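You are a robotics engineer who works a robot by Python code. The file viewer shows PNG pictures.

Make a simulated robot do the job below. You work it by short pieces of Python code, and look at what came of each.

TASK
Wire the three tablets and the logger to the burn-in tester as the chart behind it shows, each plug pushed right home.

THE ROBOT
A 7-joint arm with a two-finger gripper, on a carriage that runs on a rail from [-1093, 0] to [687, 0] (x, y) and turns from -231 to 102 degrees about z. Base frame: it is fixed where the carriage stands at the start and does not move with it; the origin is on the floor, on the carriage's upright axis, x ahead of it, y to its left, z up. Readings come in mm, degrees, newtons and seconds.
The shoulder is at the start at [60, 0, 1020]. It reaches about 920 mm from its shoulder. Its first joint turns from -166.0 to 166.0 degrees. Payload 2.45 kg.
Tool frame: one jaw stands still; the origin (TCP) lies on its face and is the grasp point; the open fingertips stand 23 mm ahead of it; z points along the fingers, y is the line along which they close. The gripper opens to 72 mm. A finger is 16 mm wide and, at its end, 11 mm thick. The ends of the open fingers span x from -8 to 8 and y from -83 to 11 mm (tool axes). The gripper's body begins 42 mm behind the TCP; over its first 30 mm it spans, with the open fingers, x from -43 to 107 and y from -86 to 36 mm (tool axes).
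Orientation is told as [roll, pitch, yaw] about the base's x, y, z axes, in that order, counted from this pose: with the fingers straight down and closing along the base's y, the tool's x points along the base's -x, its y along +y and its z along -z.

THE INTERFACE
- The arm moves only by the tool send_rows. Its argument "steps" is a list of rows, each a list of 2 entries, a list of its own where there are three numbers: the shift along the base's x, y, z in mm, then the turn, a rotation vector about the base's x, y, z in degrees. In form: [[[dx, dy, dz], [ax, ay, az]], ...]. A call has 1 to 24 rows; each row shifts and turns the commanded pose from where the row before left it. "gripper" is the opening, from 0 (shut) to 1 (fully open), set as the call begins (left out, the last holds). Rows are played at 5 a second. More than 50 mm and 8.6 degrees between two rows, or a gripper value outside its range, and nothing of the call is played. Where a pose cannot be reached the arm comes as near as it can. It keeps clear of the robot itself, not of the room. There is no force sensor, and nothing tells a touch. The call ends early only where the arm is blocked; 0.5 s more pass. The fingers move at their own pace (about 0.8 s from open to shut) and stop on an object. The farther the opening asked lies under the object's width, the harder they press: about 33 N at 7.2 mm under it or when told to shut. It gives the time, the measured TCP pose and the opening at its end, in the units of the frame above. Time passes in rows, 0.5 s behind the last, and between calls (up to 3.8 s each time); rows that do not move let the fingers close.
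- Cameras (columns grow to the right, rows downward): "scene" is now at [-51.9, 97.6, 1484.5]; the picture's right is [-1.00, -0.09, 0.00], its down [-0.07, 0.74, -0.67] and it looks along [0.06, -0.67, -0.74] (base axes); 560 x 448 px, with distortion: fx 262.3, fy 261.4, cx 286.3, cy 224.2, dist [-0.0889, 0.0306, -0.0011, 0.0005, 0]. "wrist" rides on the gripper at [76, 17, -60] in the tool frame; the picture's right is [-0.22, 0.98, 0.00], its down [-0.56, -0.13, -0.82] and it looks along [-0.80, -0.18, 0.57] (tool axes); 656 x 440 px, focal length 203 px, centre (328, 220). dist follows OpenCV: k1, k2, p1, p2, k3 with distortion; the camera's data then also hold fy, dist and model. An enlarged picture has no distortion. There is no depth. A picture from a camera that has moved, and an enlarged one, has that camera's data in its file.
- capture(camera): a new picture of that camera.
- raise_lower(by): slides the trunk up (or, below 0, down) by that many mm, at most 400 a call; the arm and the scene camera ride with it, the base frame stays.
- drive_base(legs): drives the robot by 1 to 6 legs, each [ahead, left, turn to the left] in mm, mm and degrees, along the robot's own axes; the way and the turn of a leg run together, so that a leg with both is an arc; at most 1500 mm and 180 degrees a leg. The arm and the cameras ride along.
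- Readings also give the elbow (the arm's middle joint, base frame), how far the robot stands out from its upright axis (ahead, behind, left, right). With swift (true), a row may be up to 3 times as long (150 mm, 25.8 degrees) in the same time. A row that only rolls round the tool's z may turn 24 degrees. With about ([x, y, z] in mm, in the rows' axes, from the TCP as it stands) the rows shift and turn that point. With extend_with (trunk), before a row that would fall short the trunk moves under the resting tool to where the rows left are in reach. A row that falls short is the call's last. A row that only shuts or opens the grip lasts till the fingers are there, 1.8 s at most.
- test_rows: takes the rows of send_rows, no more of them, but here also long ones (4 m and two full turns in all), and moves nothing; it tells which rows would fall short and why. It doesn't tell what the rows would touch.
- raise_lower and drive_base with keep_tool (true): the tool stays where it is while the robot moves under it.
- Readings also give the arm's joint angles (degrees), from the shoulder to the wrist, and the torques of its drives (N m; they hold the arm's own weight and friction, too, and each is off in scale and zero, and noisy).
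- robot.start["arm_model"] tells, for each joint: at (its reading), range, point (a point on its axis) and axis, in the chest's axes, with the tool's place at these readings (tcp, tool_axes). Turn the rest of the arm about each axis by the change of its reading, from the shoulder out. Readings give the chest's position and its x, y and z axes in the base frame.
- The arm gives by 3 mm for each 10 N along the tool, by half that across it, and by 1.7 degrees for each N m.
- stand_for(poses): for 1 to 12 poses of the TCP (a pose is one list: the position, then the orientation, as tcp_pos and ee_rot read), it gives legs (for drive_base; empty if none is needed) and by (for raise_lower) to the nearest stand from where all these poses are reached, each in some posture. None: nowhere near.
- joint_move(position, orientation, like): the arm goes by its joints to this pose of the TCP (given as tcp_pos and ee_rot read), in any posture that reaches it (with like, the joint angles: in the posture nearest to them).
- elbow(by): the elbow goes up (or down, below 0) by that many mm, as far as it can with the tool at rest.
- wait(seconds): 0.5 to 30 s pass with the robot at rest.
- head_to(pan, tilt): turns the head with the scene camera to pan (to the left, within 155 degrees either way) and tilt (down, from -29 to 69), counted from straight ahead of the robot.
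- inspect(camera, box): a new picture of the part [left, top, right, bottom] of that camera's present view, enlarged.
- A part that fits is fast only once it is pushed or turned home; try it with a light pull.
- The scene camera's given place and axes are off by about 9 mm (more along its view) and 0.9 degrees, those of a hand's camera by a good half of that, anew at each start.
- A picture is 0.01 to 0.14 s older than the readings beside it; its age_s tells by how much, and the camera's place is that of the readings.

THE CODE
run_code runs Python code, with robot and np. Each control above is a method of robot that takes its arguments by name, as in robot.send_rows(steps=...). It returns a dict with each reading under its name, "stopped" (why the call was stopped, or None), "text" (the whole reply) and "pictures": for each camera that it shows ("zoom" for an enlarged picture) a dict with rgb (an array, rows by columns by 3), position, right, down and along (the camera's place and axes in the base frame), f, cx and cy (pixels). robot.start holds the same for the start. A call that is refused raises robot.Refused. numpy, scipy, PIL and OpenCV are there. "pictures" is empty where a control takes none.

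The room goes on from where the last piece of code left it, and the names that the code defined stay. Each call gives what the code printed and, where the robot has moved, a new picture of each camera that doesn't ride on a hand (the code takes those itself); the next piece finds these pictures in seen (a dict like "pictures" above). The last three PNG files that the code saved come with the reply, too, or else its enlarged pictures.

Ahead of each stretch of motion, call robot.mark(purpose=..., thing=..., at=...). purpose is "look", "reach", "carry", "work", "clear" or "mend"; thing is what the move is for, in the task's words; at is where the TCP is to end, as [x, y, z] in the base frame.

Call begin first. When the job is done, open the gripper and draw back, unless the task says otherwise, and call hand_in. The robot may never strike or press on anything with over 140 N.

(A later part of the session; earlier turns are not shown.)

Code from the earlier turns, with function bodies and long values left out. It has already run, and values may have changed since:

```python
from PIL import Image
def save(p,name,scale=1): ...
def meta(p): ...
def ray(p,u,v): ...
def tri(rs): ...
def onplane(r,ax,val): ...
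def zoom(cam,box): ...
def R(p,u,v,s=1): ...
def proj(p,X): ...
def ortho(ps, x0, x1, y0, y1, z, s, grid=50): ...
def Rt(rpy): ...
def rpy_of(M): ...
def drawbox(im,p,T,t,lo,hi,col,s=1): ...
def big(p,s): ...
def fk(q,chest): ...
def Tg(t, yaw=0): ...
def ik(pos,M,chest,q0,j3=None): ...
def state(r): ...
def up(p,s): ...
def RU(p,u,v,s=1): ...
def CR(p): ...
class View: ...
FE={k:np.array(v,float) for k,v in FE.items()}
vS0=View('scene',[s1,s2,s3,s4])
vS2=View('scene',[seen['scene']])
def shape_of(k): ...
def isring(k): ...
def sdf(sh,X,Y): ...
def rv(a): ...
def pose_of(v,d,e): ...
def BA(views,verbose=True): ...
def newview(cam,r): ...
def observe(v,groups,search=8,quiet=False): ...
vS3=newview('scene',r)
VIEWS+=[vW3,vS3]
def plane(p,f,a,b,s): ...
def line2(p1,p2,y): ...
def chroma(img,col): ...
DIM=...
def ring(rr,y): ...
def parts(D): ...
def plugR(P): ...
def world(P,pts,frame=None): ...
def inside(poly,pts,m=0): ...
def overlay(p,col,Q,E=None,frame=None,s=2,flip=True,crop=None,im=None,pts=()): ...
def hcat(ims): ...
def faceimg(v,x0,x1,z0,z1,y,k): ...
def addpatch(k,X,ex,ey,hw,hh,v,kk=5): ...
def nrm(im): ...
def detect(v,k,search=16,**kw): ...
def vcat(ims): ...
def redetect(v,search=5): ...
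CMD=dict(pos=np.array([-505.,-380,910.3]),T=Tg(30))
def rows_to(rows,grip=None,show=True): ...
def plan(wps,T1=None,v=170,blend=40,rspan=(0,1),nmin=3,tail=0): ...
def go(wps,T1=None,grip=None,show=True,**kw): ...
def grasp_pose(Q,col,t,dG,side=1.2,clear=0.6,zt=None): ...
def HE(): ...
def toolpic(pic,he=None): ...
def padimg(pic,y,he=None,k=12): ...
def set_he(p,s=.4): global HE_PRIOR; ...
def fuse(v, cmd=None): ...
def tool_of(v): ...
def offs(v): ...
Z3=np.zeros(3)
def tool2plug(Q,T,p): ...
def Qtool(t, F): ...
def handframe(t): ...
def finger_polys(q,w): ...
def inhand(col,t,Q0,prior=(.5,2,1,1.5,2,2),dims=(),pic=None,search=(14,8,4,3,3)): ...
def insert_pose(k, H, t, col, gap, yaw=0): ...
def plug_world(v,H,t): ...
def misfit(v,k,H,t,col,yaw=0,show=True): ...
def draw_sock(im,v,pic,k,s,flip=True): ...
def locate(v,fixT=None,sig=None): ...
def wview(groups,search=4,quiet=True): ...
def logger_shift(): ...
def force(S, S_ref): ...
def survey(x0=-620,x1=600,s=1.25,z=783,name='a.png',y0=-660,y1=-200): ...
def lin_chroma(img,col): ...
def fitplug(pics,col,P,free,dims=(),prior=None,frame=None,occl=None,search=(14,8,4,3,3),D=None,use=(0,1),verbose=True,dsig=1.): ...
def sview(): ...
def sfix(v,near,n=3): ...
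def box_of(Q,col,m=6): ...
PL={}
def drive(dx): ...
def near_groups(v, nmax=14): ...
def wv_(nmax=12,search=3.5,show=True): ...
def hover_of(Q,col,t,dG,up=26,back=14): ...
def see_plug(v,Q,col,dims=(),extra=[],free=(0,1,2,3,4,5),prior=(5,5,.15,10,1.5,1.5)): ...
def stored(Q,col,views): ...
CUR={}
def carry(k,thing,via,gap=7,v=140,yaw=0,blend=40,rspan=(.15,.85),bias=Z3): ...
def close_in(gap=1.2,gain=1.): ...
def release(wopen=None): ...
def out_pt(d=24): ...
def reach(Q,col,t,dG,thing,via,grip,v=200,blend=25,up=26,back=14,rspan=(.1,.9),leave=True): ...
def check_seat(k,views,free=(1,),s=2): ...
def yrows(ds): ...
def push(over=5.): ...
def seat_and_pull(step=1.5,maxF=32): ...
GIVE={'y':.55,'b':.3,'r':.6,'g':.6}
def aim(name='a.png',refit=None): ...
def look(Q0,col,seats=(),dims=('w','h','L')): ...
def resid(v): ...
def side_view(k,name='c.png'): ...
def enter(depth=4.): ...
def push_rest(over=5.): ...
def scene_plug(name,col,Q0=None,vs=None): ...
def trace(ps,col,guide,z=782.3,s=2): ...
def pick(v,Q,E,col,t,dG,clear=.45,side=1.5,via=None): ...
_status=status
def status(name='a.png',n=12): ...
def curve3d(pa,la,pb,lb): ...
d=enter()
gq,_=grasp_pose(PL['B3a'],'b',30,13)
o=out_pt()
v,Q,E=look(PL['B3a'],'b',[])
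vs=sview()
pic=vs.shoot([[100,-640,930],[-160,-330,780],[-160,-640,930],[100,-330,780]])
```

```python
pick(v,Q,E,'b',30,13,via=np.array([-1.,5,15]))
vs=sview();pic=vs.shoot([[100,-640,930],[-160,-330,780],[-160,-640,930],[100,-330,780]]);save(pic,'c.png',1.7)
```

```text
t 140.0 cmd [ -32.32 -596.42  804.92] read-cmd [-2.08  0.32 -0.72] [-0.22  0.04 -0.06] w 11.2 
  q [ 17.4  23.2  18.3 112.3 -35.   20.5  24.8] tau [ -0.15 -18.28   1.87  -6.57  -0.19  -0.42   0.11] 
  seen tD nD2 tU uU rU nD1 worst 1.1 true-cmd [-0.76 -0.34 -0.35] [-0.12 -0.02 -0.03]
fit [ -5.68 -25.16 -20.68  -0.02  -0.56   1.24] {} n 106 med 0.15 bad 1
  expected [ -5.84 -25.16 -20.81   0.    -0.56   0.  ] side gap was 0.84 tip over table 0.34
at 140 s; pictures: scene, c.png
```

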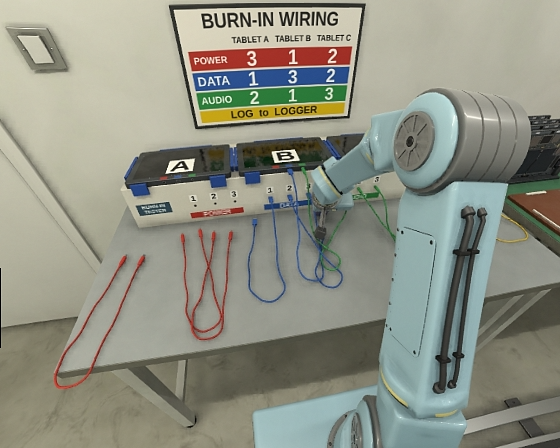

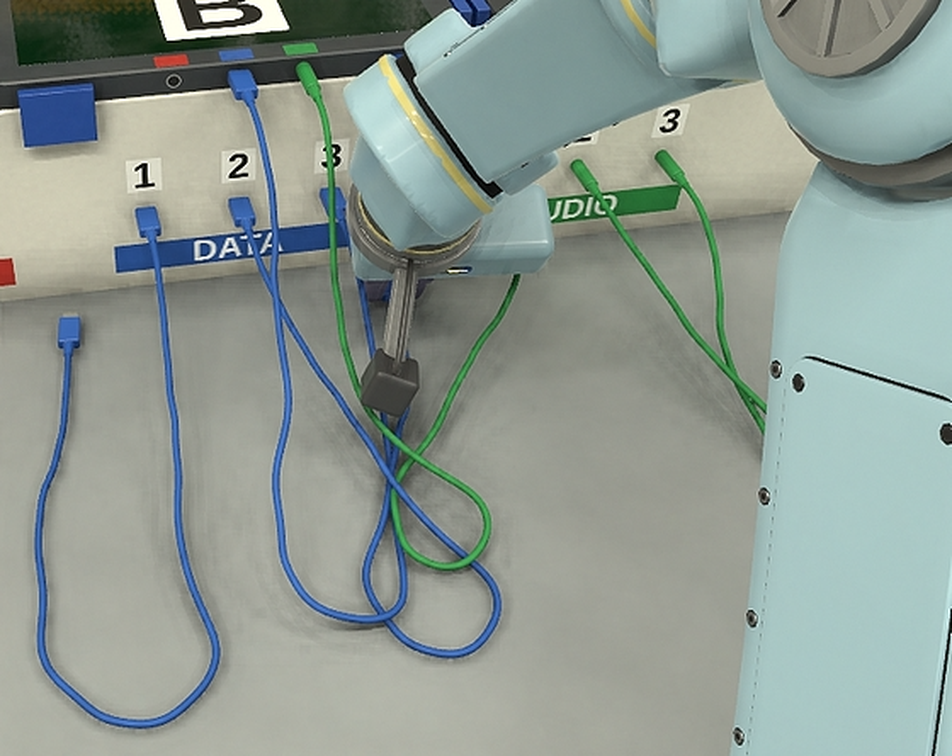

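```python
carry('Cb','DATA 2 lead plug to tablet C blue socket',[lambda p,ip:p+[-26,12,40],lambda p,ip:np.array([p[0]-40,-570,915]),lambda p,ip:ip+[4,26,0]],v=170,blend=40,rspan=(0,.3))
aim();close_in(1.3);v=aim();Image.fromarray(up(v.pics[0],1.4)).save('b.png')
vs=sview();pic=vs.shoot([[100,-640,930],[-260,-330,780],[-260,-640,930],[100,-330,780]]);save(pic,'c.png',1.7)
```

```text
t 142.8 cmd [-237.8  -605.37  938.9 ] read-cmd [-1.2  -0.23  0.7 ] [0.11 0.13 0.09] w 11.2 
  q [ 53.5  27.   38.9  84.7 -22.1  53.5 -32. ] tau [  0.56 -20.21   4.08  -7.88   0.1   -0.52   0.02] 
  seen Cr nU3 nU2 LOG nU1 worst 1.3 true-cmd [-0.54  0.19 -0.26] [0.02 0.07 0.13]
fit [ -5.66 -25.16 -20.64   0.14  -0.71   1.07] {} n 94 med 0.16 bad 0
  tip-socket [-0.5   7.19 -0.25] angles [ 0.12 -0.14  0.2 ]
  seen Cr nU3 nU2 LOG nU1 worst 1.2 true-cmd [-0.66  0.89 -0.18] [-0.01  0.1   0.1 ]
fit [ -5.65 -25.16 -20.61   0.15  -0.81   1.12] {} n 100 med 0.19 bad 0
  tip-socket [-0.14  1.98  0.1 ] angles [ 0.1  -0.17  0.23]
at 144 s; pictures: scene, a.png, b.png, c.png
```

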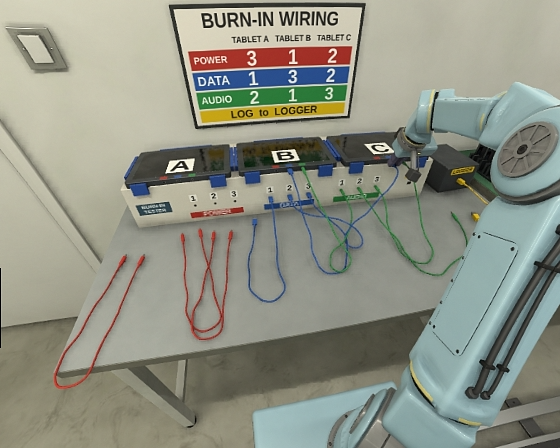

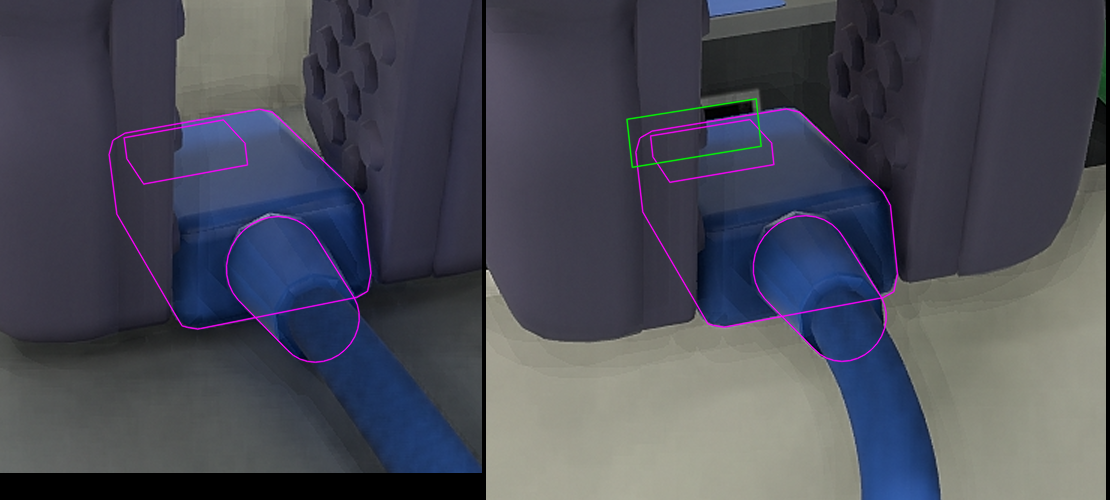

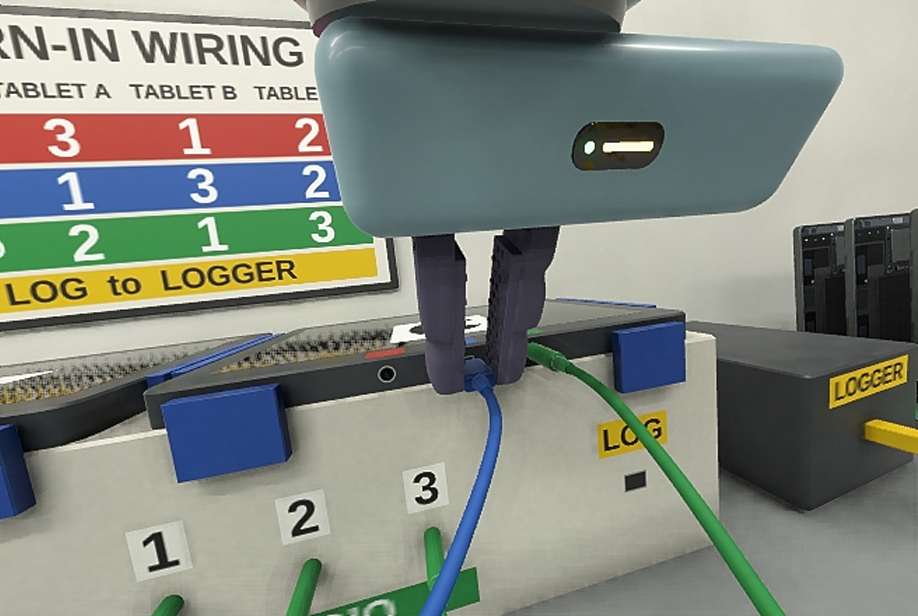

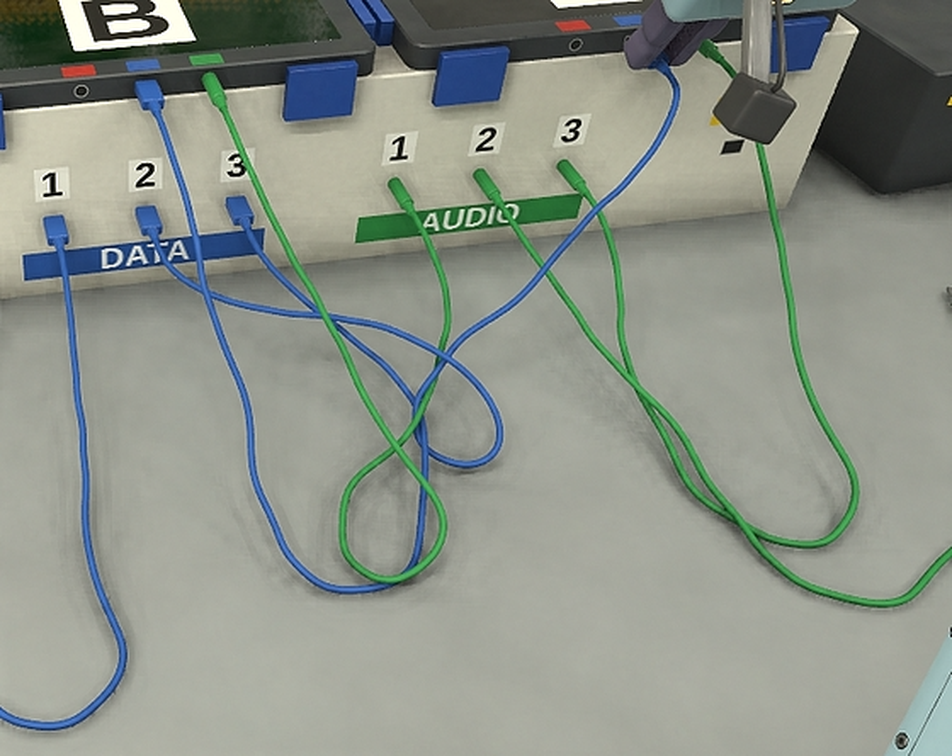

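```python
push(5.8);seat_and_pull()
DIM['r'].update(w=10.,h=10.,L=25.,s0=3.4,s1=2.5,sL=9.,mL=9.)
vs=sview();sfix(vs,np.array([280.,-610,800]));ims=[]
for n,Q in {'R3a':[268,-582,785.3,-2,0,0],'R3b':[221,-575,785.3,-7,0,0],'R2a':[354,-588,785.3,12,0,0],'R2b':[307,-598,785.3,12,0,0],'R1a':[492,-530,785.3,-10,0,0],'R1b':[445,-522,785.3,-10,0,0]}.items():
    pic=vs.shoot(box_of(Q,'r',10));ex=[vs.cp(pic)]+stored(Q,'r',[vS0,vS3,vS2]);PL[n],E=fitplug(ex,'r',Q,[0,1,2,3],('w','L'),search=(20,12,8,4,3),dsig=.5);ims.append(overlay(ex[0],'r',PL[n],E,s=3,flip=False,crop=30))
Image.fromarray(hcat(ims)).save('c.png')
```

```text
front-socket [ 0.03 -0.49  0.09] slip [ 0.01 -0.27  0.14  0.04 -0.6 ] lag [-0.55  6.02  0.13] F [ -2.31 -18.26   0.42] n 5
  front-socket [-0.02 -0.44  0.11] slip [ 0.02 -0.25  0.14  0.09 -0.59] lag [-0.58  7.5   0.22] F [ -2.55 -21.54  -0.05] n 5
  front-socket [-0.11 -0.49 -0.  ] slip [ 0.   -0.33  0.13  0.16 -0.63] lag [-0.68 -0.72 -0.31] F [1.52 3.95 0.98] n 6
  PULL moved out -0.05
fit [ 267.84 -577.15  785.51   -2.86    0.      0.  ] {'w': 8.96, 'L': 24.95} n 91 med 0.10 bad 0
fit [ 221.21 -569.85  785.75   -7.97    0.      0.  ] {'w': 8.92, 'L': 24.95} n 90 med 0.10 bad 0
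fit [ 353.2  -583.42  785.48   10.33    0.      0.  ] {'w': 8.94, 'L': 24.97} n 84 med 0.10 bad 0
fit [ 306.43 -594.16  785.34    9.5     0.      0.  ] {'w': 9.0, 'L': 24.98} n 80 med 0.09 bad 0
fit [ 520.08 -569.48  743.3   -10.12    0.      0.  ] {'w': 9.73, 'L': 25.14} n 68 med 0.07 bad 0
fit [ 470.28 -562.92  740.62  -10.24    0.      0.  ] {'w': 9.78, 'L': 25.09} n 66 med 0.06 bad 0
at 146 s; pictures: scene, b.png, c.png
```

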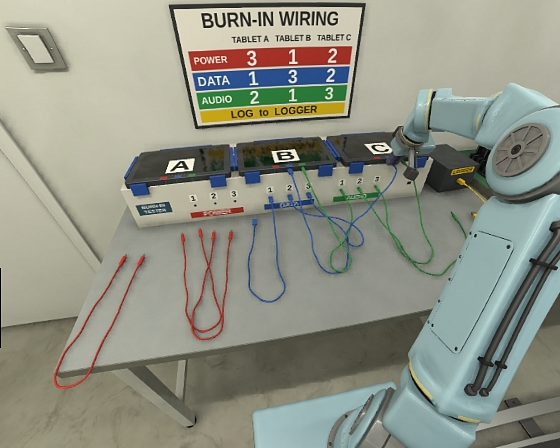

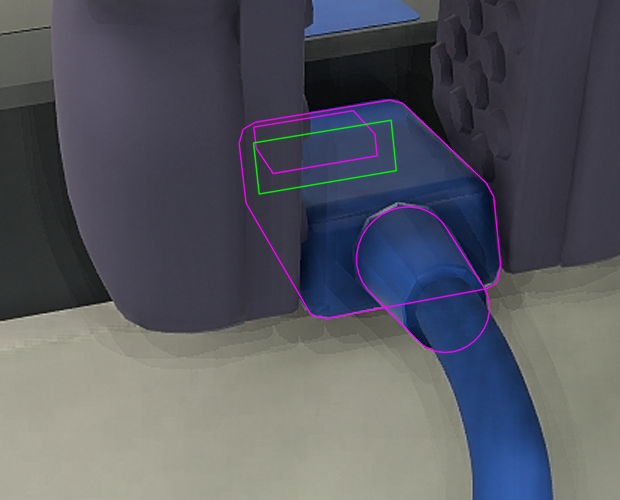

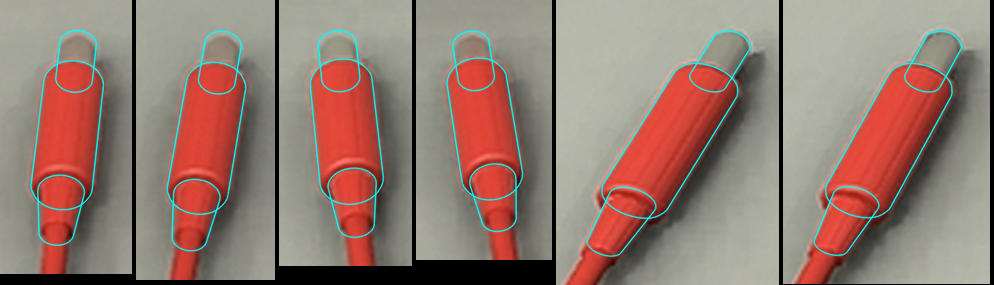

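```python
DIM['r'].update(w=9.3,h=9.3,L=25.)
for n,Q in {'R1a':[492,-527,785,-10,0,0],'R1b':[445,-520,785,-10,0,0]}.items(): scene_plug(n,'r',Q,vs)
release()
o=out_pt();go([o,o+[25,45,18]],Tg(30),grip=15.5,v=130,blend=15)
robot.mark(purpose='reach',thing='red power lead plug for POWER 2',at=[float(a) for a in grasp_pose(PL['R3a'],'r',30,14)[0]])
drive(170)
reach(PL['R3a'],'r',30,14,'red power lead plug for POWER 2',[lambda o,h:np.array([h[0]-95,-535,965])],15.5,v=230,blend=70,up=30,back=16,leave=False)
v,Q,E=look(PL['R3a'],'r',[],dims=('w','L','s0','s1','sL'))
Q2,E2,q2=see_plug(v,PL['R3b'],'r',('w','L','s0','s1'),prior=(5,5,.3,10,1.5,1.5));Q3,E3,q3=see_plug(v,PL['R2b'],'r',('w','L','s0','s1'),prior=(5,5,.3,10,1.5,1.5))
Image.fromarray(hcat([overlay(q3,'r',Q3,E3,crop=30),overlay(q2,'r',Q2,E2,crop=30)])).save('c.png')
```

```text
fit [ 491.91 -527.07  784.95  -10.14    0.      0.  ] {} n 74 med 0.33 bad 0
  not taken
fit [ 444.65 -518.54  784.95  -10.07    0.      0.  ] {} n 72 med 0.33 bad 0
  not taken
t 148.6 cmd [-210.77 -561.67  977.92] read-cmd [-0.73  0.87 -1.72] [-0.    0.17 -0.  ] w 15.3 
  q [ 58.5  17.9  41.3  91.  -16.2  54.9 -35.3] tau [  0.28 -16.39   3.18  -8.38   0.14  -0.49  -0.07] 
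chest [172.8   0.  800.5] read-cmd [ 3.87 -0.83 -1.42] None
t 152.6 cmd [ 276.03 -536.36  834.82] read-cmd [ 3.77  0.26 -1.42] [0.22 0.42 0.01] w 15.3 
  q [ 10.7  16.8  32.2 118.3 -55.4  30.7  52.5] tau [  0.29 -15.41   2.09  -7.04  -0.18  -0.14  -0.06] 
  seen P1 nP1 lP tBT Ar lD nD1 tD worst 1.7 true-cmd [ 4.06 -0.66 -1.43] [0.24 0.29 0.24]
fit [ 267.94 -577.89  784.94   -2.67   -0.4     0.  ] {'w': 9.3, 'L': 24.54, 's0': 3.17, 's1': 2.2, 'sL': 8.97} n 192 med 0.13 bad 0
fit [ 221.33 -570.61  784.94   -7.67   -0.48    0.  ] {'w': 9.22, 'L': 24.58, 's0': 2.97, 's1': 2.3} n 192 med 0.13 bad 1
fit [ 306.49 -594.92  784.95    9.56   -0.45    0.  ] {'w': 9.23, 'L': 24.89, 's0': 2.87, 's1': 2.17} n 189 med 0.12 bad 0
at 153 s; pictures: scene, a.png, b.png, c.png
```

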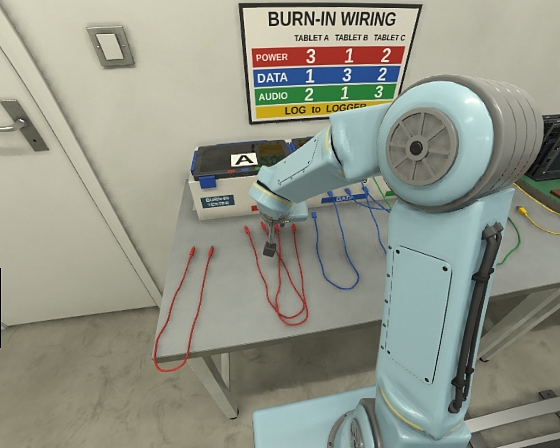

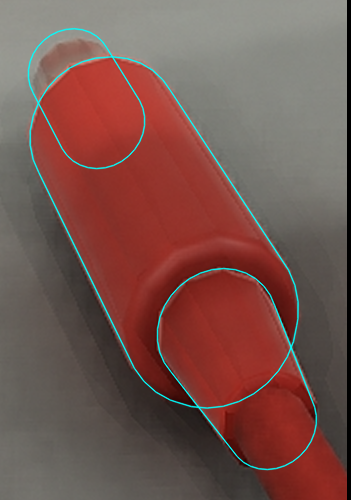

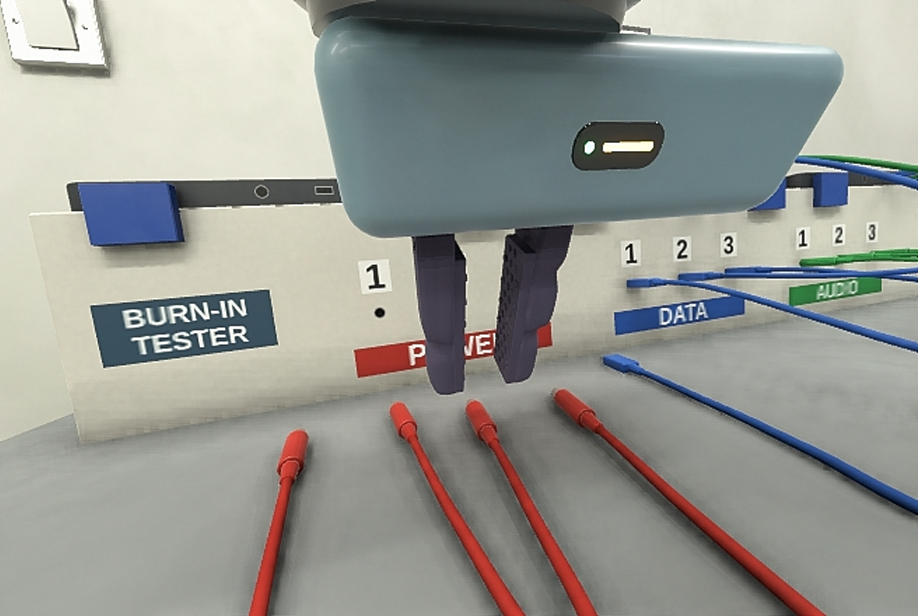

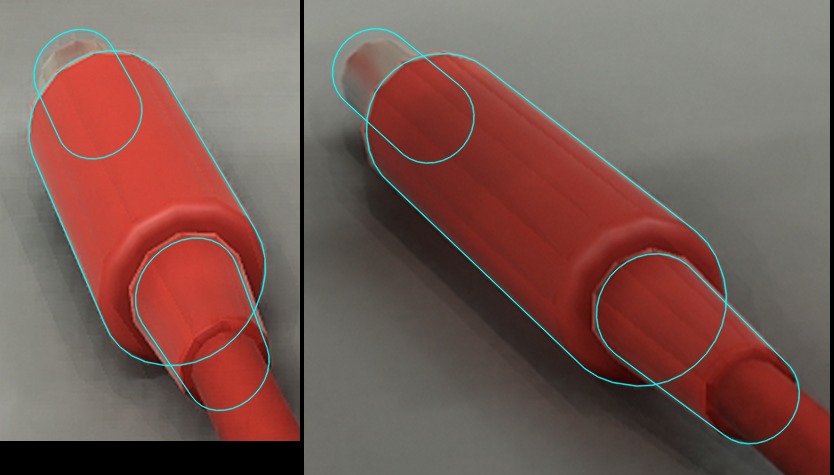

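```python
CMD['pos']=CMD['pos']+[3.4,-.2,-.6];fuse(v,CMD)
observe(v,[['Ab'],['D1'],['nD2','nD3']][:1],3,True)
vs=sview();observe(vs,[['P1','nP1','lP','tBT'],['Ar','Ab','Ag','gAr','gAb','gAg','LA'],['nD1','lD','tD','nD2','nD3','Br']],4)
VIEWS+=[v,vs];BA(VIEWS,False)
for k in ['P1','P2','P3','Ar','Ab','Ag','Br','Cr','D1','LOG']: print(k,FE[k],end='; ')
DIM['r'].update(w=9.27,h=9.27,L=24.6,s0=3.2,s1=2.3,mL=8.5,mw=5.3);GIVE['r']=.45
Q,E,q=see_plug(v,Q,'r',(),prior=(5,5,.3,10,1.5,1.5));PL['R2b']=Q3;PL['R3b']=Q2
pick(v,Q,E,'r',30,14.3,clear=.45)
carry('P2','red power lead plug to POWER 2',[lambda p,ip:p+[-2,0,32],lambda p,ip:ip+[2,16,-2]])
aim();close_in(1.5);v=aim()
```

```text
['P1 none', 'nP1 none', 'lP 1.00 1.00', 'tBT 0.99 1.00', 'Ar 0.71 0.99', 'Ab 0.90 0.98', 'Ag none', 'gAr 0.99 1.00', 'gAb 0.99 1.00', 'gAg none', 'LA 1.00 1.00', 'nD1 none', 'lD 1.00 1.00', 'tD 0.99 1.00', 'nD2 none', 'nD3 0.74 0.00 X', 'Br none']
wrist [ 2.15  3.13 -3.57 -0.6   0.03 -0.26] [0.31 0.39 0.34 0.05 0.04 0.04] 
scene [3.66 1.58 5.52 0.56 0.17 0.4 ] [0.68 0.99 0.62 0.09 0.07 0.06]
P1 [ 311.54 -642.48  835.44]; P2 [ 256.55 -642.52  835.41]; P3 [ 201.6  -642.57  835.37]; Ar [ 372.46 -643.35  918.4 ]; Ab [ 336.48 -643.36  918.37]; Ag [ 300.41 -643.26  918.44]; Br [  82.58 -643.51  918.27]; Cr [-207.39 -643.73  917.98]; D1 [ 101.63 -642.62  835.34]; LOG [-333.3  -642.98  834.87]; fit [ 267.96 -577.59  785.17   -2.81   -0.36    0.  ] {} n 193 med 0.16 bad 0
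t 155.0 cmd [ 274.76 -552.03  805.4 ] read-cmd [ 1.34  1.43 -1.4 ] [-0.13  0.21  0.33] w 8.2 
  q [  7.1  20.4  27.  118.5 -61.8  26.1  60.3] tau [ -0.14 -16.5    2.33  -6.31  -0.21  -0.18   0.01] 
  seen P1 lP tBT Ar lD tD rD lU nU1 nU2 worst 1.8 true-cmd [ 0.29  0.26 -0.29] [-0.15  0.17  0.34]
fit [ -4.18 -26.11 -19.98  -0.05  -0.21  -0.  ] {} n 81 med 0.28 bad 5
  expected [ -4.18 -26.   -20.07   0.    -0.04   0.  ] side gap was 1.30 tip over table 0.92
t 156.6 cmd [ 260.72 -601.    855.48] read-cmd [0.38 1.1  0.92] [-0.19  0.   -0.12] w 8.2 
  q [ 16.   22.8  35.3 106.  -49.9  36.1  35.5] tau [  0.08 -18.27   2.85  -7.35  -0.28  -0.34   0.02] 
  seen nP1 P1 tP P3 lD lP Ab Ar tBT nD1 tD worst 1.4 true-cmd [-0.16  0.85 -0.3 ] [-0.04 -0.03  0.02]
fit [ -4.05 -26.11 -20.03   0.15   0.02  -0.  ] {} n 69 med 0.39 bad 1
  tip-socket [-0.13  7.84 -0.27] angles [ 0.01 -0.08 -0.03]
  seen nP1 P1 tP nP3 P3 lP Ab Ar tBT lD nD1 worst 3.3 true-cmd [0.08 0.93 0.25] [-0.02 -0.04 -0.03]
fit [ -4.05 -26.11 -20.1    0.12   0.19  -0.  ] {} n 68 med 0.38 bad 2
  tip-socket [0.21 1.58 0.54] angles [-0.04 -0.06 -0.04]
at 157 s; pictures: scene, a.png
```

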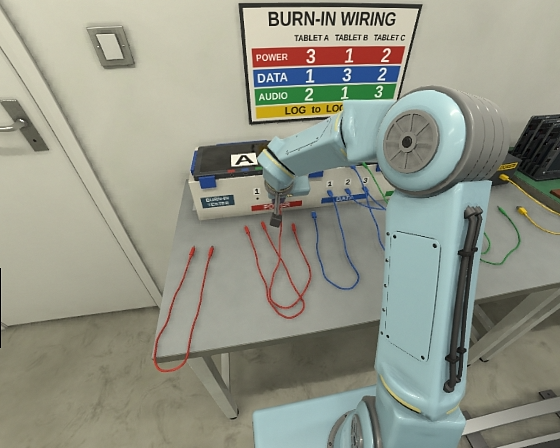

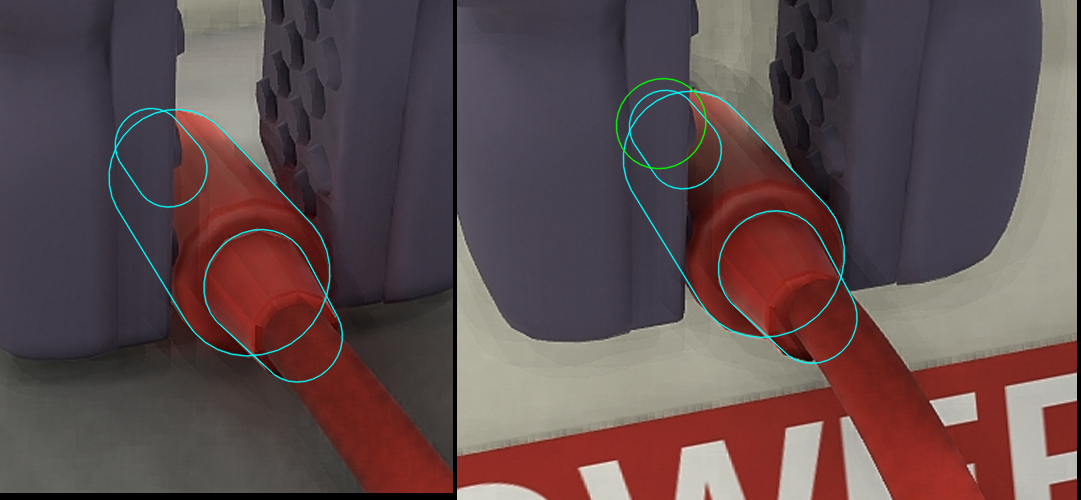

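```python
CUR['e']=CUR['e']*[.85,1,.8]
d=enter();assert d>2.3
push_rest(6.2);seat_and_pull()
```

```text
front-socket [-0.01  6.16 -0.28] slip [-0.02 -0.18 -0.06 -0.07  0.02] lag [ 0.07  2.54 -0.07] F [ 0.29 -4.67 -0.41] n 11
  tip depth 2.3 lag 1.6
dropped lD 5.1
  front-socket [-0.04 -0.63 -0.24] slip [-0.03 -0.22  0.21 -0.09 -0.72] lag [0.04 6.38 0.12] F [  0.87 -17.72   0.58] n 9
dropped lD 5.3
  front-socket [-0.07 -1.03 -0.27] slip [-0.03 -0.44  0.18  0.06 -0.96] lag [0.05 7.38 0.21] F [  0.64 -20.65   0.71] n 9
dropped lD 6.0
  front-socket [ 0.03 -2.06 -0.29] slip [-0.26  0.19  0.06  0.13 -1.19] lag [0.15 7.77 0.28] F [  0.22 -21.78   1.26] n 8
dropped lD 5.3
  front-socket [-0.06 -3.65 -0.25] slip [-0.34  1.05 -0.23  0.19 -1.51] lag [0.06 7.67 0.33] F [  0.19 -21.33   2.02] n 8
dropped lD 5.1
  front-socket [ 0.05 -5.01 -0.22] slip [-0.57  1.74 -0.44  0.34 -1.92] lag [0.16 7.8  0.38] F [ -0.04 -20.49   1.5 ] n 8
Traceback (most recent call last):
  File "code86", line 3, in <module>
    push_rest(6.2);seat_and_pull()
                   ~~~~~~~~~~~~~^^
  File "code53", line 37, in seat_and_pull
    else: raise RuntimeError('still moving')
          ^^^^^^^^^^^^^^^^^^^^^^^^^^^^^^^^^^
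RuntimeError: still moving
at 161 s; pictures: scene, b.png
```

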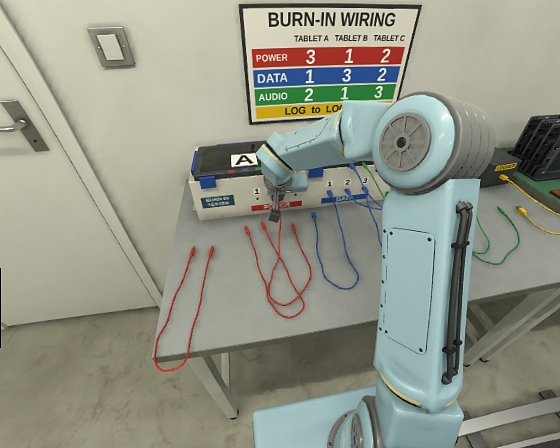

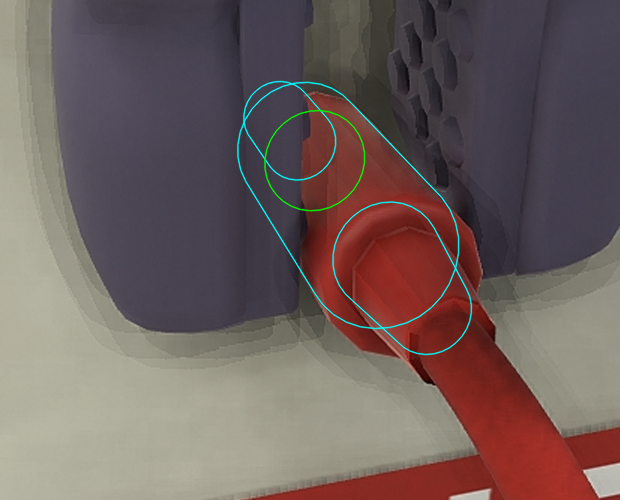

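```python
FE.pop('lD');[w.obs.pop('lD',None) for w in VIEWS]
def world_gap(v,q,k,col):
    Q,E=fitplug([v.cp(q)],col,np.r_[FE[k]+[0,-.5,0],0,0,0],[0,1,2,3,4],prior=(.05,5,.05,.2,.2,1),occl=[finger_polys(toolpic(q),0)],search=(14,8,4,3,3),verbose=False)
    return Q,E
def status(name='a.png',n=12):
    v=_status(name,n);Q,E=world_gap(v,CUR['q'],CUR['k'],CUR['col']);CUR['gapw']=Q[1]-FE[CUR['k']][1];print('    plug itself: gap %.2f (n %d med %.2f)'%(CUR['gapw'],E['n'],E['med']));return v
Qw,Ew=world_gap(CUR['v'],CUR['q'],'P2','r');print('gap now',Qw[:3]-FE['P2'],Ew['n'],Ew['med'])
g=CUR['gapb'];back=CUR['lag'][1]-CUR['lag0'][1]+1.9
rows_to(yrows([-back/2]*2),show=False);status('b.png');print('PULL hand moved out %.2f'%(CUR['gapb']-g))
Image.fromarray(overlay(CUR['v'].cp(CUR['q']),'r',world_gap(CUR['v'],CUR['q'],'P2','r')[0],s=2,crop=60)).save('a.png')
```

```text
gap now [-0.   -1.16 -0.01] 91 0.3102509369160214
  front-socket [-0.07 -5.71 -0.13] slip [-0.58  1.92 -0.64  0.38 -2.07] lag [-0.08 -1.37  0.12] F [-0.05  4.9   1.87] n 11
    plug itself: gap -0.76 (n 91 med 0.35)
PULL hand moved out -0.70
at 162 s; pictures: scene, b.png, a.png
```

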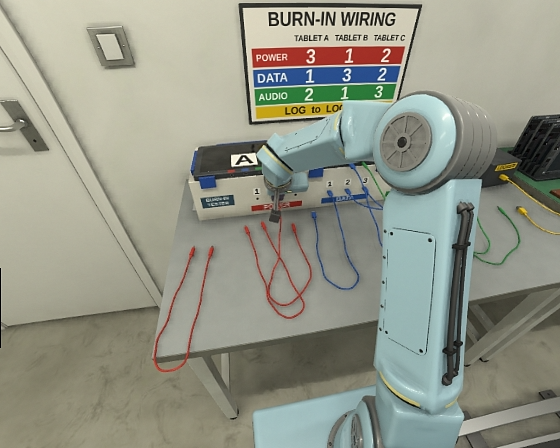

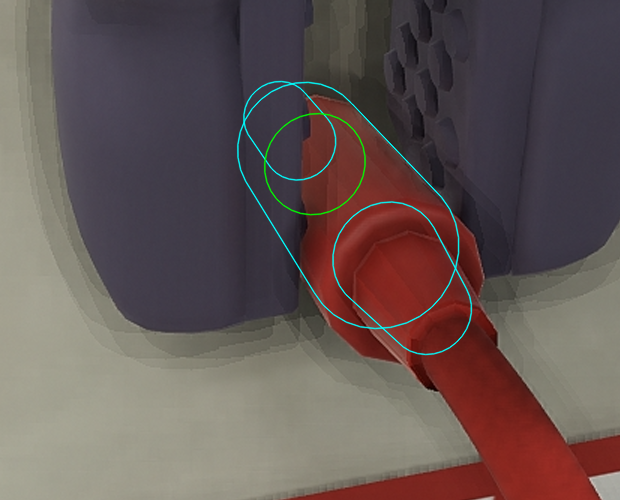

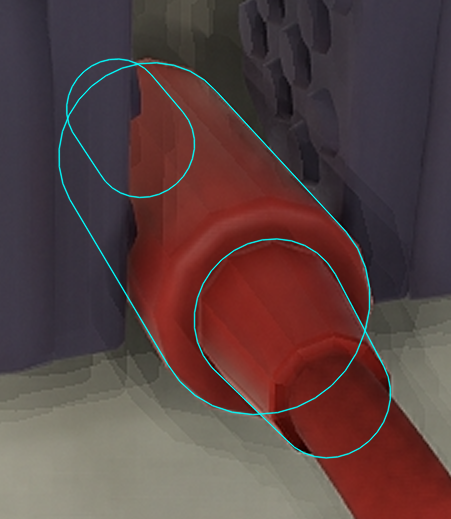

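```python
def seat_and_pull(step=1.2):
    for i in range(3):
        g=CUR['gapb']
        if -CUR['F'][1]>19.5 and i>0: break
        rows_to(yrows([step]),show=False);status('b.png')
        if g-CUR['gapb']<.25: break
    g=CUR['gapb'];assert g<.8,'not home'
    back=CUR['lag'][1]-CUR['lag0'][1]+1.9
    rows_to(yrows([-back/2]*2),show=False);status(None);print('  PULL moved out %.2f'%(CUR['gapb']-g));assert CUR['gapb']-g<.35,'came loose'
release()
reach(PL['R2b'],'r',30,14,'red power lead plug for POWER 1',[lambda o,h:np.array([h[0]-4,h[1]-12,o[2]-2])],15.5,v=150,up=30,back=16)
v,Q,E=look(PL['R2b'],'r',[],dims=())
vs=sview();sfix(vs,np.array([330.,-610,830]));Image.fromarray(check_seat('P2',[v])).save('c.png')
```

```text
t 163.8 cmd [ 305.65 -553.    834.82] read-cmd [-0.55  0.8  -0.82] [-0.11  0.07  0.09] w 15.0 
  q [ 14.   20.   37.6 115.2 -50.9  28.2  38.5] tau [  0.17 -15.81   2.36  -7.14  -0.29  -0.24   0.  ] 
  seen tBT P3 nP3 nD1 tD nD2 worst 0.9 true-cmd [-0.15  0.64  0.55] [-0.05  0.05  0.09]
fit [ 306.41 -594.66  785.15    9.81   -0.66    0.  ] {} n 219 med 0.14 bad 0
P2 body-face gap [0.  0.3 0. ] [0. 0. 0.] n 0 med 9.00
at 164 s; pictures: scene, a.png, b.png, c.png
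```

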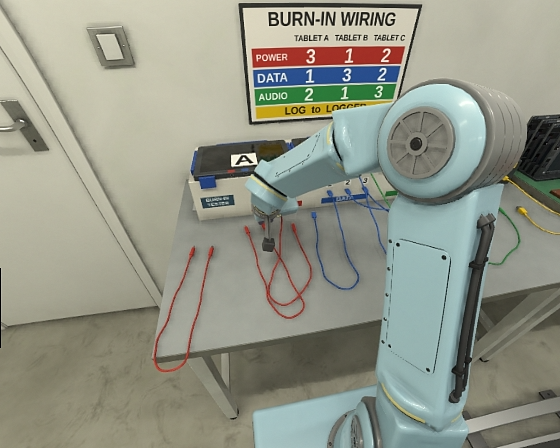

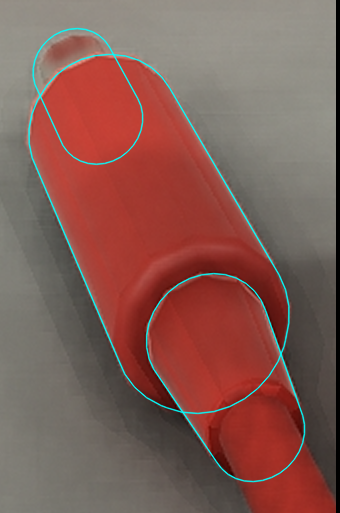

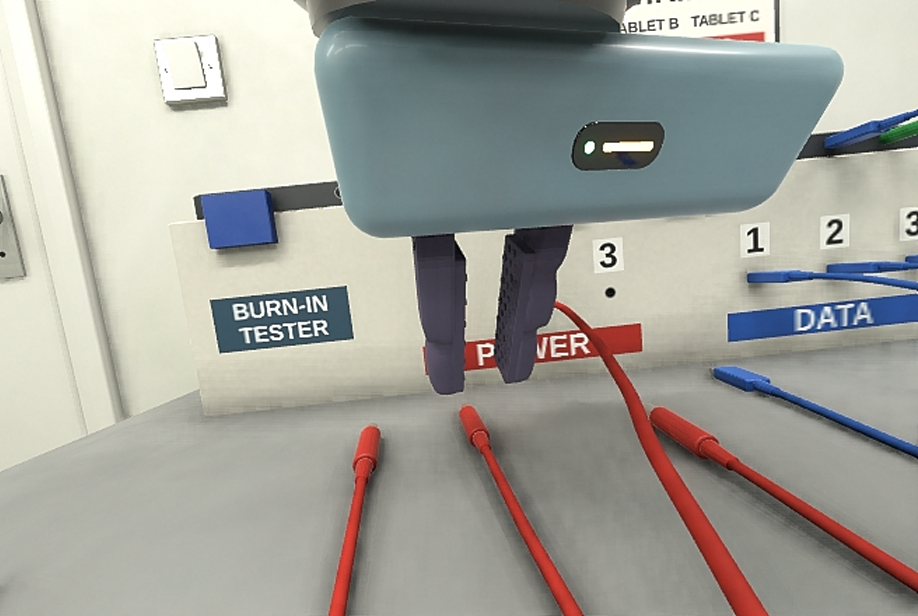

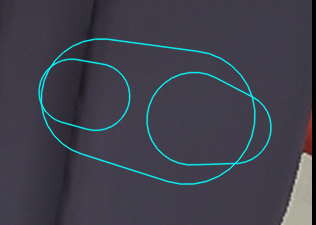

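```python
pick(v,Q,E,'r',30,13.8,clear=.4)
carry('P1','red power lead plug to POWER 1',[lambda p,ip:p+[0,4,32],lambda p,ip:ip+[0,14,-2]])
aim();close_in(1.5);v=aim()
assert np.abs(CUR['e'][[0,2]]).max()<1.1
CUR['e']=CUR['e']*[.85,1,.8]
d=enter();assert d>2.0
```

```text
t 165.7 cmd [ 308.34 -569.57  804.07] read-cmd [0.36 0.37 0.63] [-0.15  0.03 -0.02] w 7.7 
  q [ 10.6  24.3  34.  114.3 -58.   25.7  45.9] tau [ -0.35 -16.31   2.32  -5.31  -0.21  -0.04   0.07] 
  seen uP tD nD2 worst 0.4 true-cmd [-0.06  0.44  0.76] [-0.11  0.04 -0.07]
fit [ -4.23 -24.92 -19.27  -0.33  -0.82   0.  ] {} n 101 med 0.25 bad 2
  expected [ -4.18 -24.83 -19.7    0.    -0.59   0.  ] side gap was 1.48 tip over table 0.61
t 167.0 cmd [ 315.69 -602.26  855.14] read-cmd [-0.59  0.26 -0.94] [0.   0.18 0.39] w 7.7 
  q [  8.   25.   34.3 102.3 -54.4  41.2  41.1] tau [ -0.1  -19.07   3.12  -7.07  -0.47  -0.41   0.03] 
  seen nP2 nP3 P3 tP uP tBT nD1 nD2 tD worst 0.9 true-cmd [0.22 0.5  0.01] [0.01 0.21 0.19]
fit [ -4.22 -24.92 -19.32  -0.3   -0.71   0.  ] {} n 69 med 0.24 bad 1
  tip-socket [0.25 7.49 0.05] angles [ 0.14 -0.2   0.21]
  seen lP tP nP2 nP3 P3 tBT uP nD1 nD2 tD worst 0.9 true-cmd [-0.33  1.13 -0.06] [-0.03  0.23  0.23]
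fit [ -4.21 -24.92 -19.35  -0.25  -0.66  -0.  ] {} n 68 med 0.31 bad 0
  tip-socket [-0.53  2.11 -0.04] angles [ 0.18 -0.25  0.23]
  front-socket [-0.3   5.68  0.37] slip [ 0.14  0.1  -0.06  0.13  1.96] lag [-0.46  2.24  0.43] F [ 0.86 -4.33  0.54] n 10
    plug itself: gap 4.38 (n 66 med 0.50)
  tip depth 2.8 lag 1.1
at 169 s; pictures: scene, a.png, b.png
```

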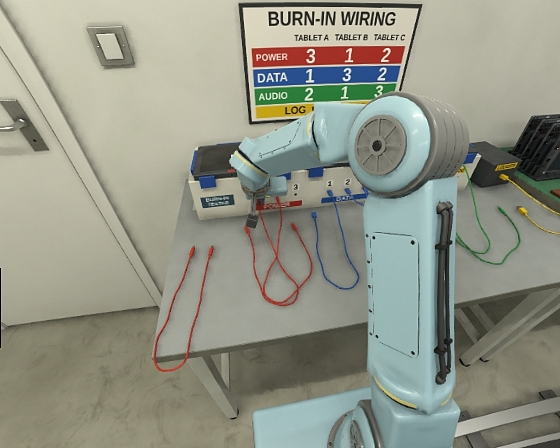

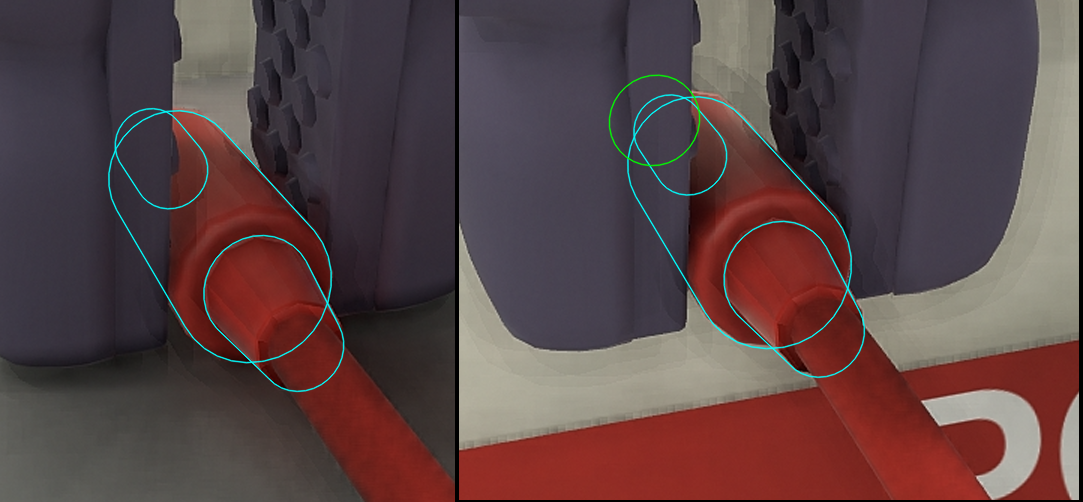

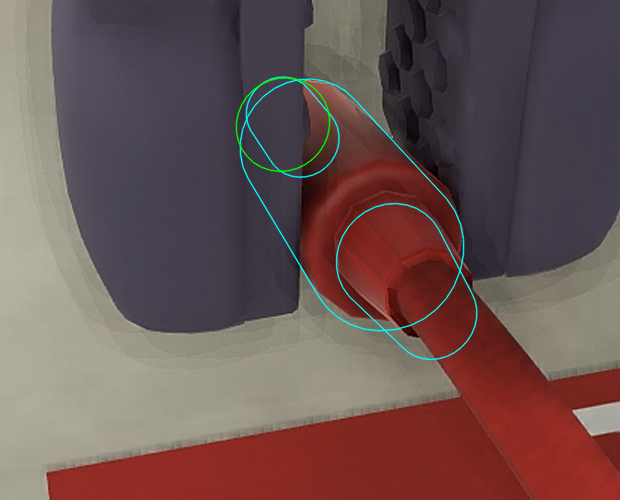

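```python
def push_rest(over=5.,dxz=(0,0)):
    rest=CUR['gapb']-(CUR['lag'][1]-CUR['lag0'][1])+over;n=int(np.ceil(rest/4.5));rows=yrows([rest/n]*n)
    rows[0]=(rows[0][0]+[dxz[0],0,dxz[1]],Z3);rows_to(rows,show=False);status('b.png')
push_rest(5.6,(0.15,-.45));seat_and_pull()
```

```text
front-socket [-0.26 -0.48  0.2 ] slip [ 0.13  0.02 -0.05  0.16  1.82] lag [-0.53  6.19  0.77] F [  2.21 -12.44  -0.38] n 10
    plug itself: gap -1.62 (n 69 med 0.40)
  front-socket [-0.26 -1.39 -0.05] slip [ 0.06 -0.01  0.06  0.02  1.01] lag [-0.48  6.39  0.62] F [  1.05 -17.06   1.45] n 10
    plug itself: gap -1.99 (n 74 med 0.33)
  front-socket [-0.27 -1.41 -0.07] slip [ 0.07 -0.05  0.08  0.06  0.88] lag [-0.5   7.55  0.63] F [  2.97 -20.39   1.51] n 8
    plug itself: gap -2.01 (n 75 med 0.33)
  front-socket [-0.3  -1.79 -0.3 ] slip [ 0.01  0.01  0.17  0.03 -0.15] lag [-0.6  -1.02  0.24] F [-0.67  5.21  2.29] n 10
    plug itself: gap -1.22 (n 72 med 0.33)
  PULL moved out -0.38
at 171 s; pictures: scene, b.png
```

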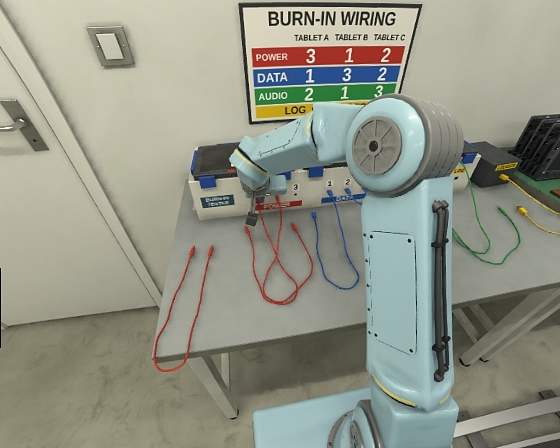

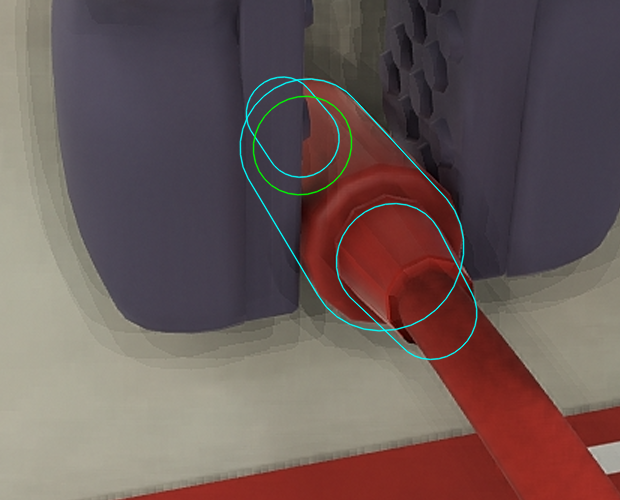

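```python
PL['B1a']=np.array([152.7,-614.,783.8,-7.7,0,0])
release()
reach(PL['B1a'],'b',20,12.5,'free plug of the DATA 1 lead, for tablet A',[lambda o,h:np.array([h[0]+20,h[1]-4,o[2]+2])],18,v=180,blend=40,up=30,back=16)
v,Q,E=look(PL['B1a'],'b',['P2','P1'])
```

```text
t 173.8 cmd [ 165.14 -579.04  835.25] read-cmd [0.56 1.44 0.15] [0.21 0.07 0.17] w 17.6 
  q [ 28.2  23.7  37.2 106.8 -41.8  43.9  21.9] tau [  0.08 -17.07   2.83  -7.43  -0.39  -0.13   0.09] 
  seen P3 uP nP2 tP rU nU3 nLOG LOG worst 2.2 true-cmd [ 0.43  0.98 -0.09] [0.11 0.02 0.22]
fit [ 152.71 -613.96  783.7    -7.17    0.03    0.22] {'w': 12.42, 'h': 6.95, 'L': 21.59} n 256 med 0.07 bad 0
P2 body-face gap [ 0.02 -1.4   0.05] [1.59 0.63 0.  ] n 181 med 0.39
P1 body-face gap [ 0.01 -1.32 -0.01] [1.12 0.65 0.  ] n 244 med 0.15
at 174 s; pictures: scene, a.png, b.png
```

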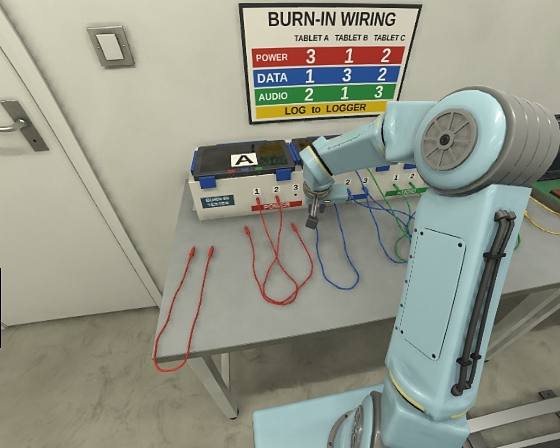

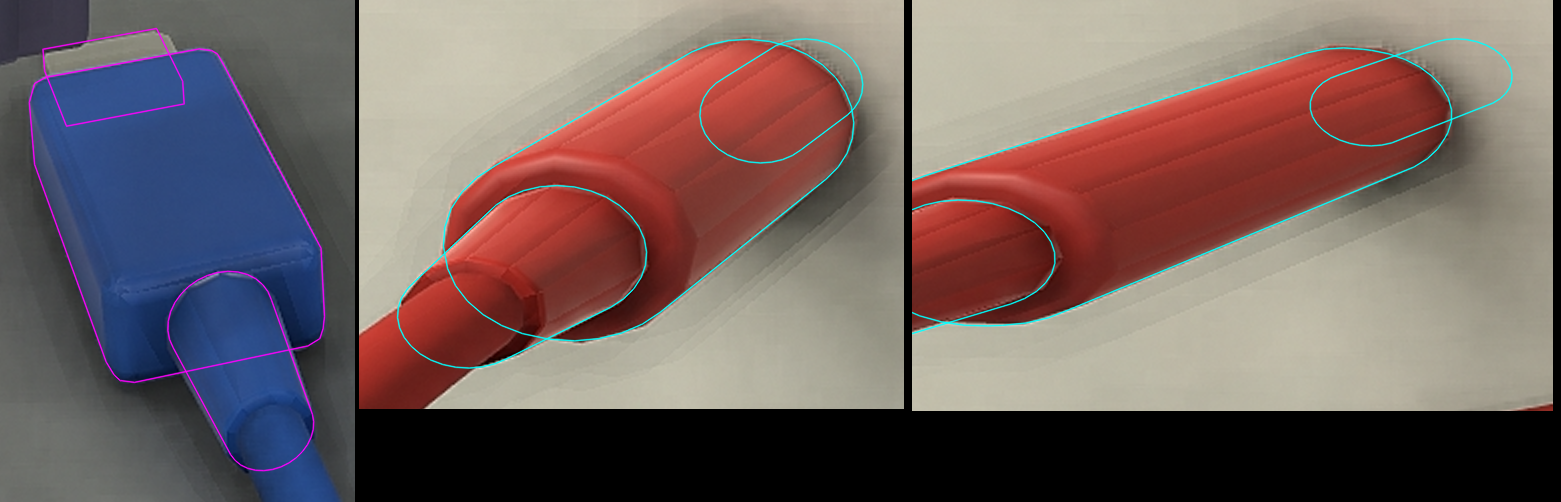

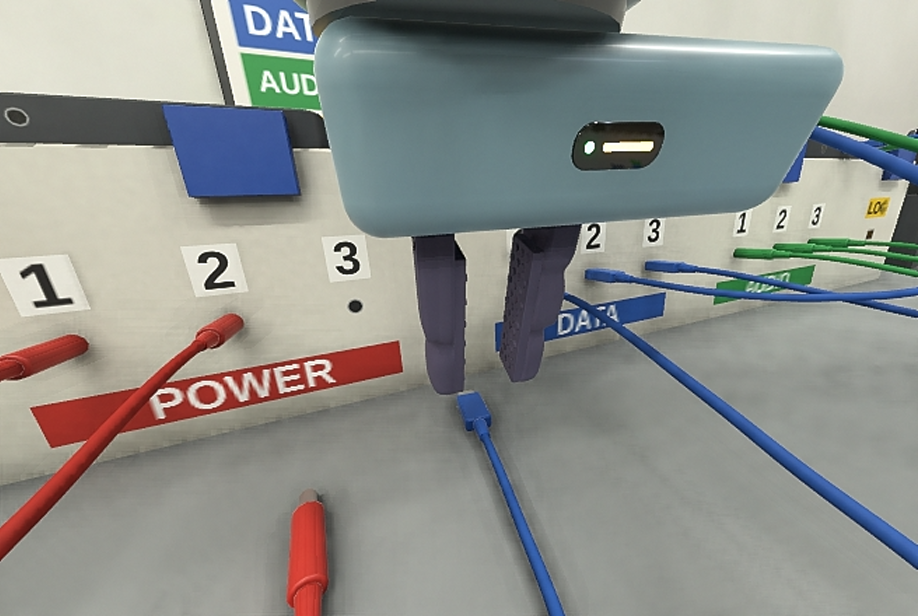

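```python
pick(v,Q,E,'b',20,12.5)
carry('Ab','DATA 1 lead plug to tablet A blue socket',[lambda p,ip:np.array([p[0]+8,-580,935]),lambda p,ip:ip+[-6,26,2]],v=190,blend=55,rspan=(.1,.7))
aim();close_in(1.3);v=aim()
assert np.abs(CUR['e'][[0,2]]).max()<1.1
CUR['e']=CUR['e']*[.85,1,.8]
push(5.5);seat_and_pull()
vs=sview();pic=vs.shoot([[450,-640,930],[50,-300,780],[50,-640,930],[450,-300,780]]);save(pic,'c.png',1.8)
```

```text
t 175.6 cmd [ 162.46 -595.77  805.19] read-cmd [-0.06  0.97 -0.29] [ 0.22  0.1  -0.15] w 11.1 
  q [ 25.4  27.8  34.1 105.7 -44.4  40.8  25.2] tau [ -0.09 -18.82   3.16  -7.01  -0.13  -0.24   0.01] 
  seen uP tD nP2 tP tU uU nU3 worst 1.2 true-cmd [-0.11 -0.12 -0.  ] [ 0.27  0.08 -0.07]
fit [ -5.57 -19.24 -21.16   0.47  -0.55   0.75] {} n 133 med 0.22 bad 0
  expected [ -5.91 -19.23 -21.44   0.    -0.12   0.  ] side gap was 0.97 tip over table 0.53
t 178.1 cmd [ 342.24 -610.71  939.8 ] read-cmd [ 0.46  0.11 -1.2 ] [ 0.11 -0.    0.08] w 11.1 
  q [  7.7  27.5  41.1  82.2 -50.4  71.8  18.9] tau [  0.86 -20.82   3.45  -7.48  -0.19  -0.29  -0.02] 
  seen gAr nP2 tBT worst 0.9 true-cmd [-0.29  2.8  -0.33] [0.09 0.01 0.1 ]
fit [ -5.59 -19.24 -21.13   0.32  -0.55   0.75] {} n 150 med 0.16 bad 2
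  tip-socket [-0.25  9.82 -0.36] angles [0.15 0.01 0.09]
  seen gAr nP2 tBT lP nP3 P3 nD1 worst 2.0 true-cmd [-0.08  0.92 -0.39] [ 0.31 -0.04  0.03]
fit [ -5.63 -19.24 -21.14   0.18  -0.58   1.03] {} n 153 med 0.18 bad 0
  tip-socket [ 0.2  -0.48 -0.16] angles [0.08 0.23 0.04]
  front-socket [ 0.   -0.08 -0.07] slip [ 0.06 -0.42  0.09  0.21 -0.84] lag [-0.09  6.25 -0.37] F [  1.57 -14.62   2.45] n 7
    plug itself: gap -0.49 (n 149 med 0.30)
  front-socket [ 0.02 -0.28 -0.05] slip [ 0.11 -0.41  0.08  0.35 -0.8 ] lag [-0.08  7.18 -0.29] F [  3.11 -18.09   1.72] n 6
    plug itself: gap -0.72 (n 147 med 0.26)
dropped Ar 4.2
  front-socket [-0.24 -0.54 -0.27] slip [ 0.08 -0.39  0.1   0.21 -0.83] lag [-0.34 -0.99 -0.72] F [-1.12  5.06  1.13] n 8
    plug itself: gap -0.43 (n 147 med 0.32)
  PULL moved out -0.26
at 181 s; pictures: scene, a.png, b.png, c.png
```

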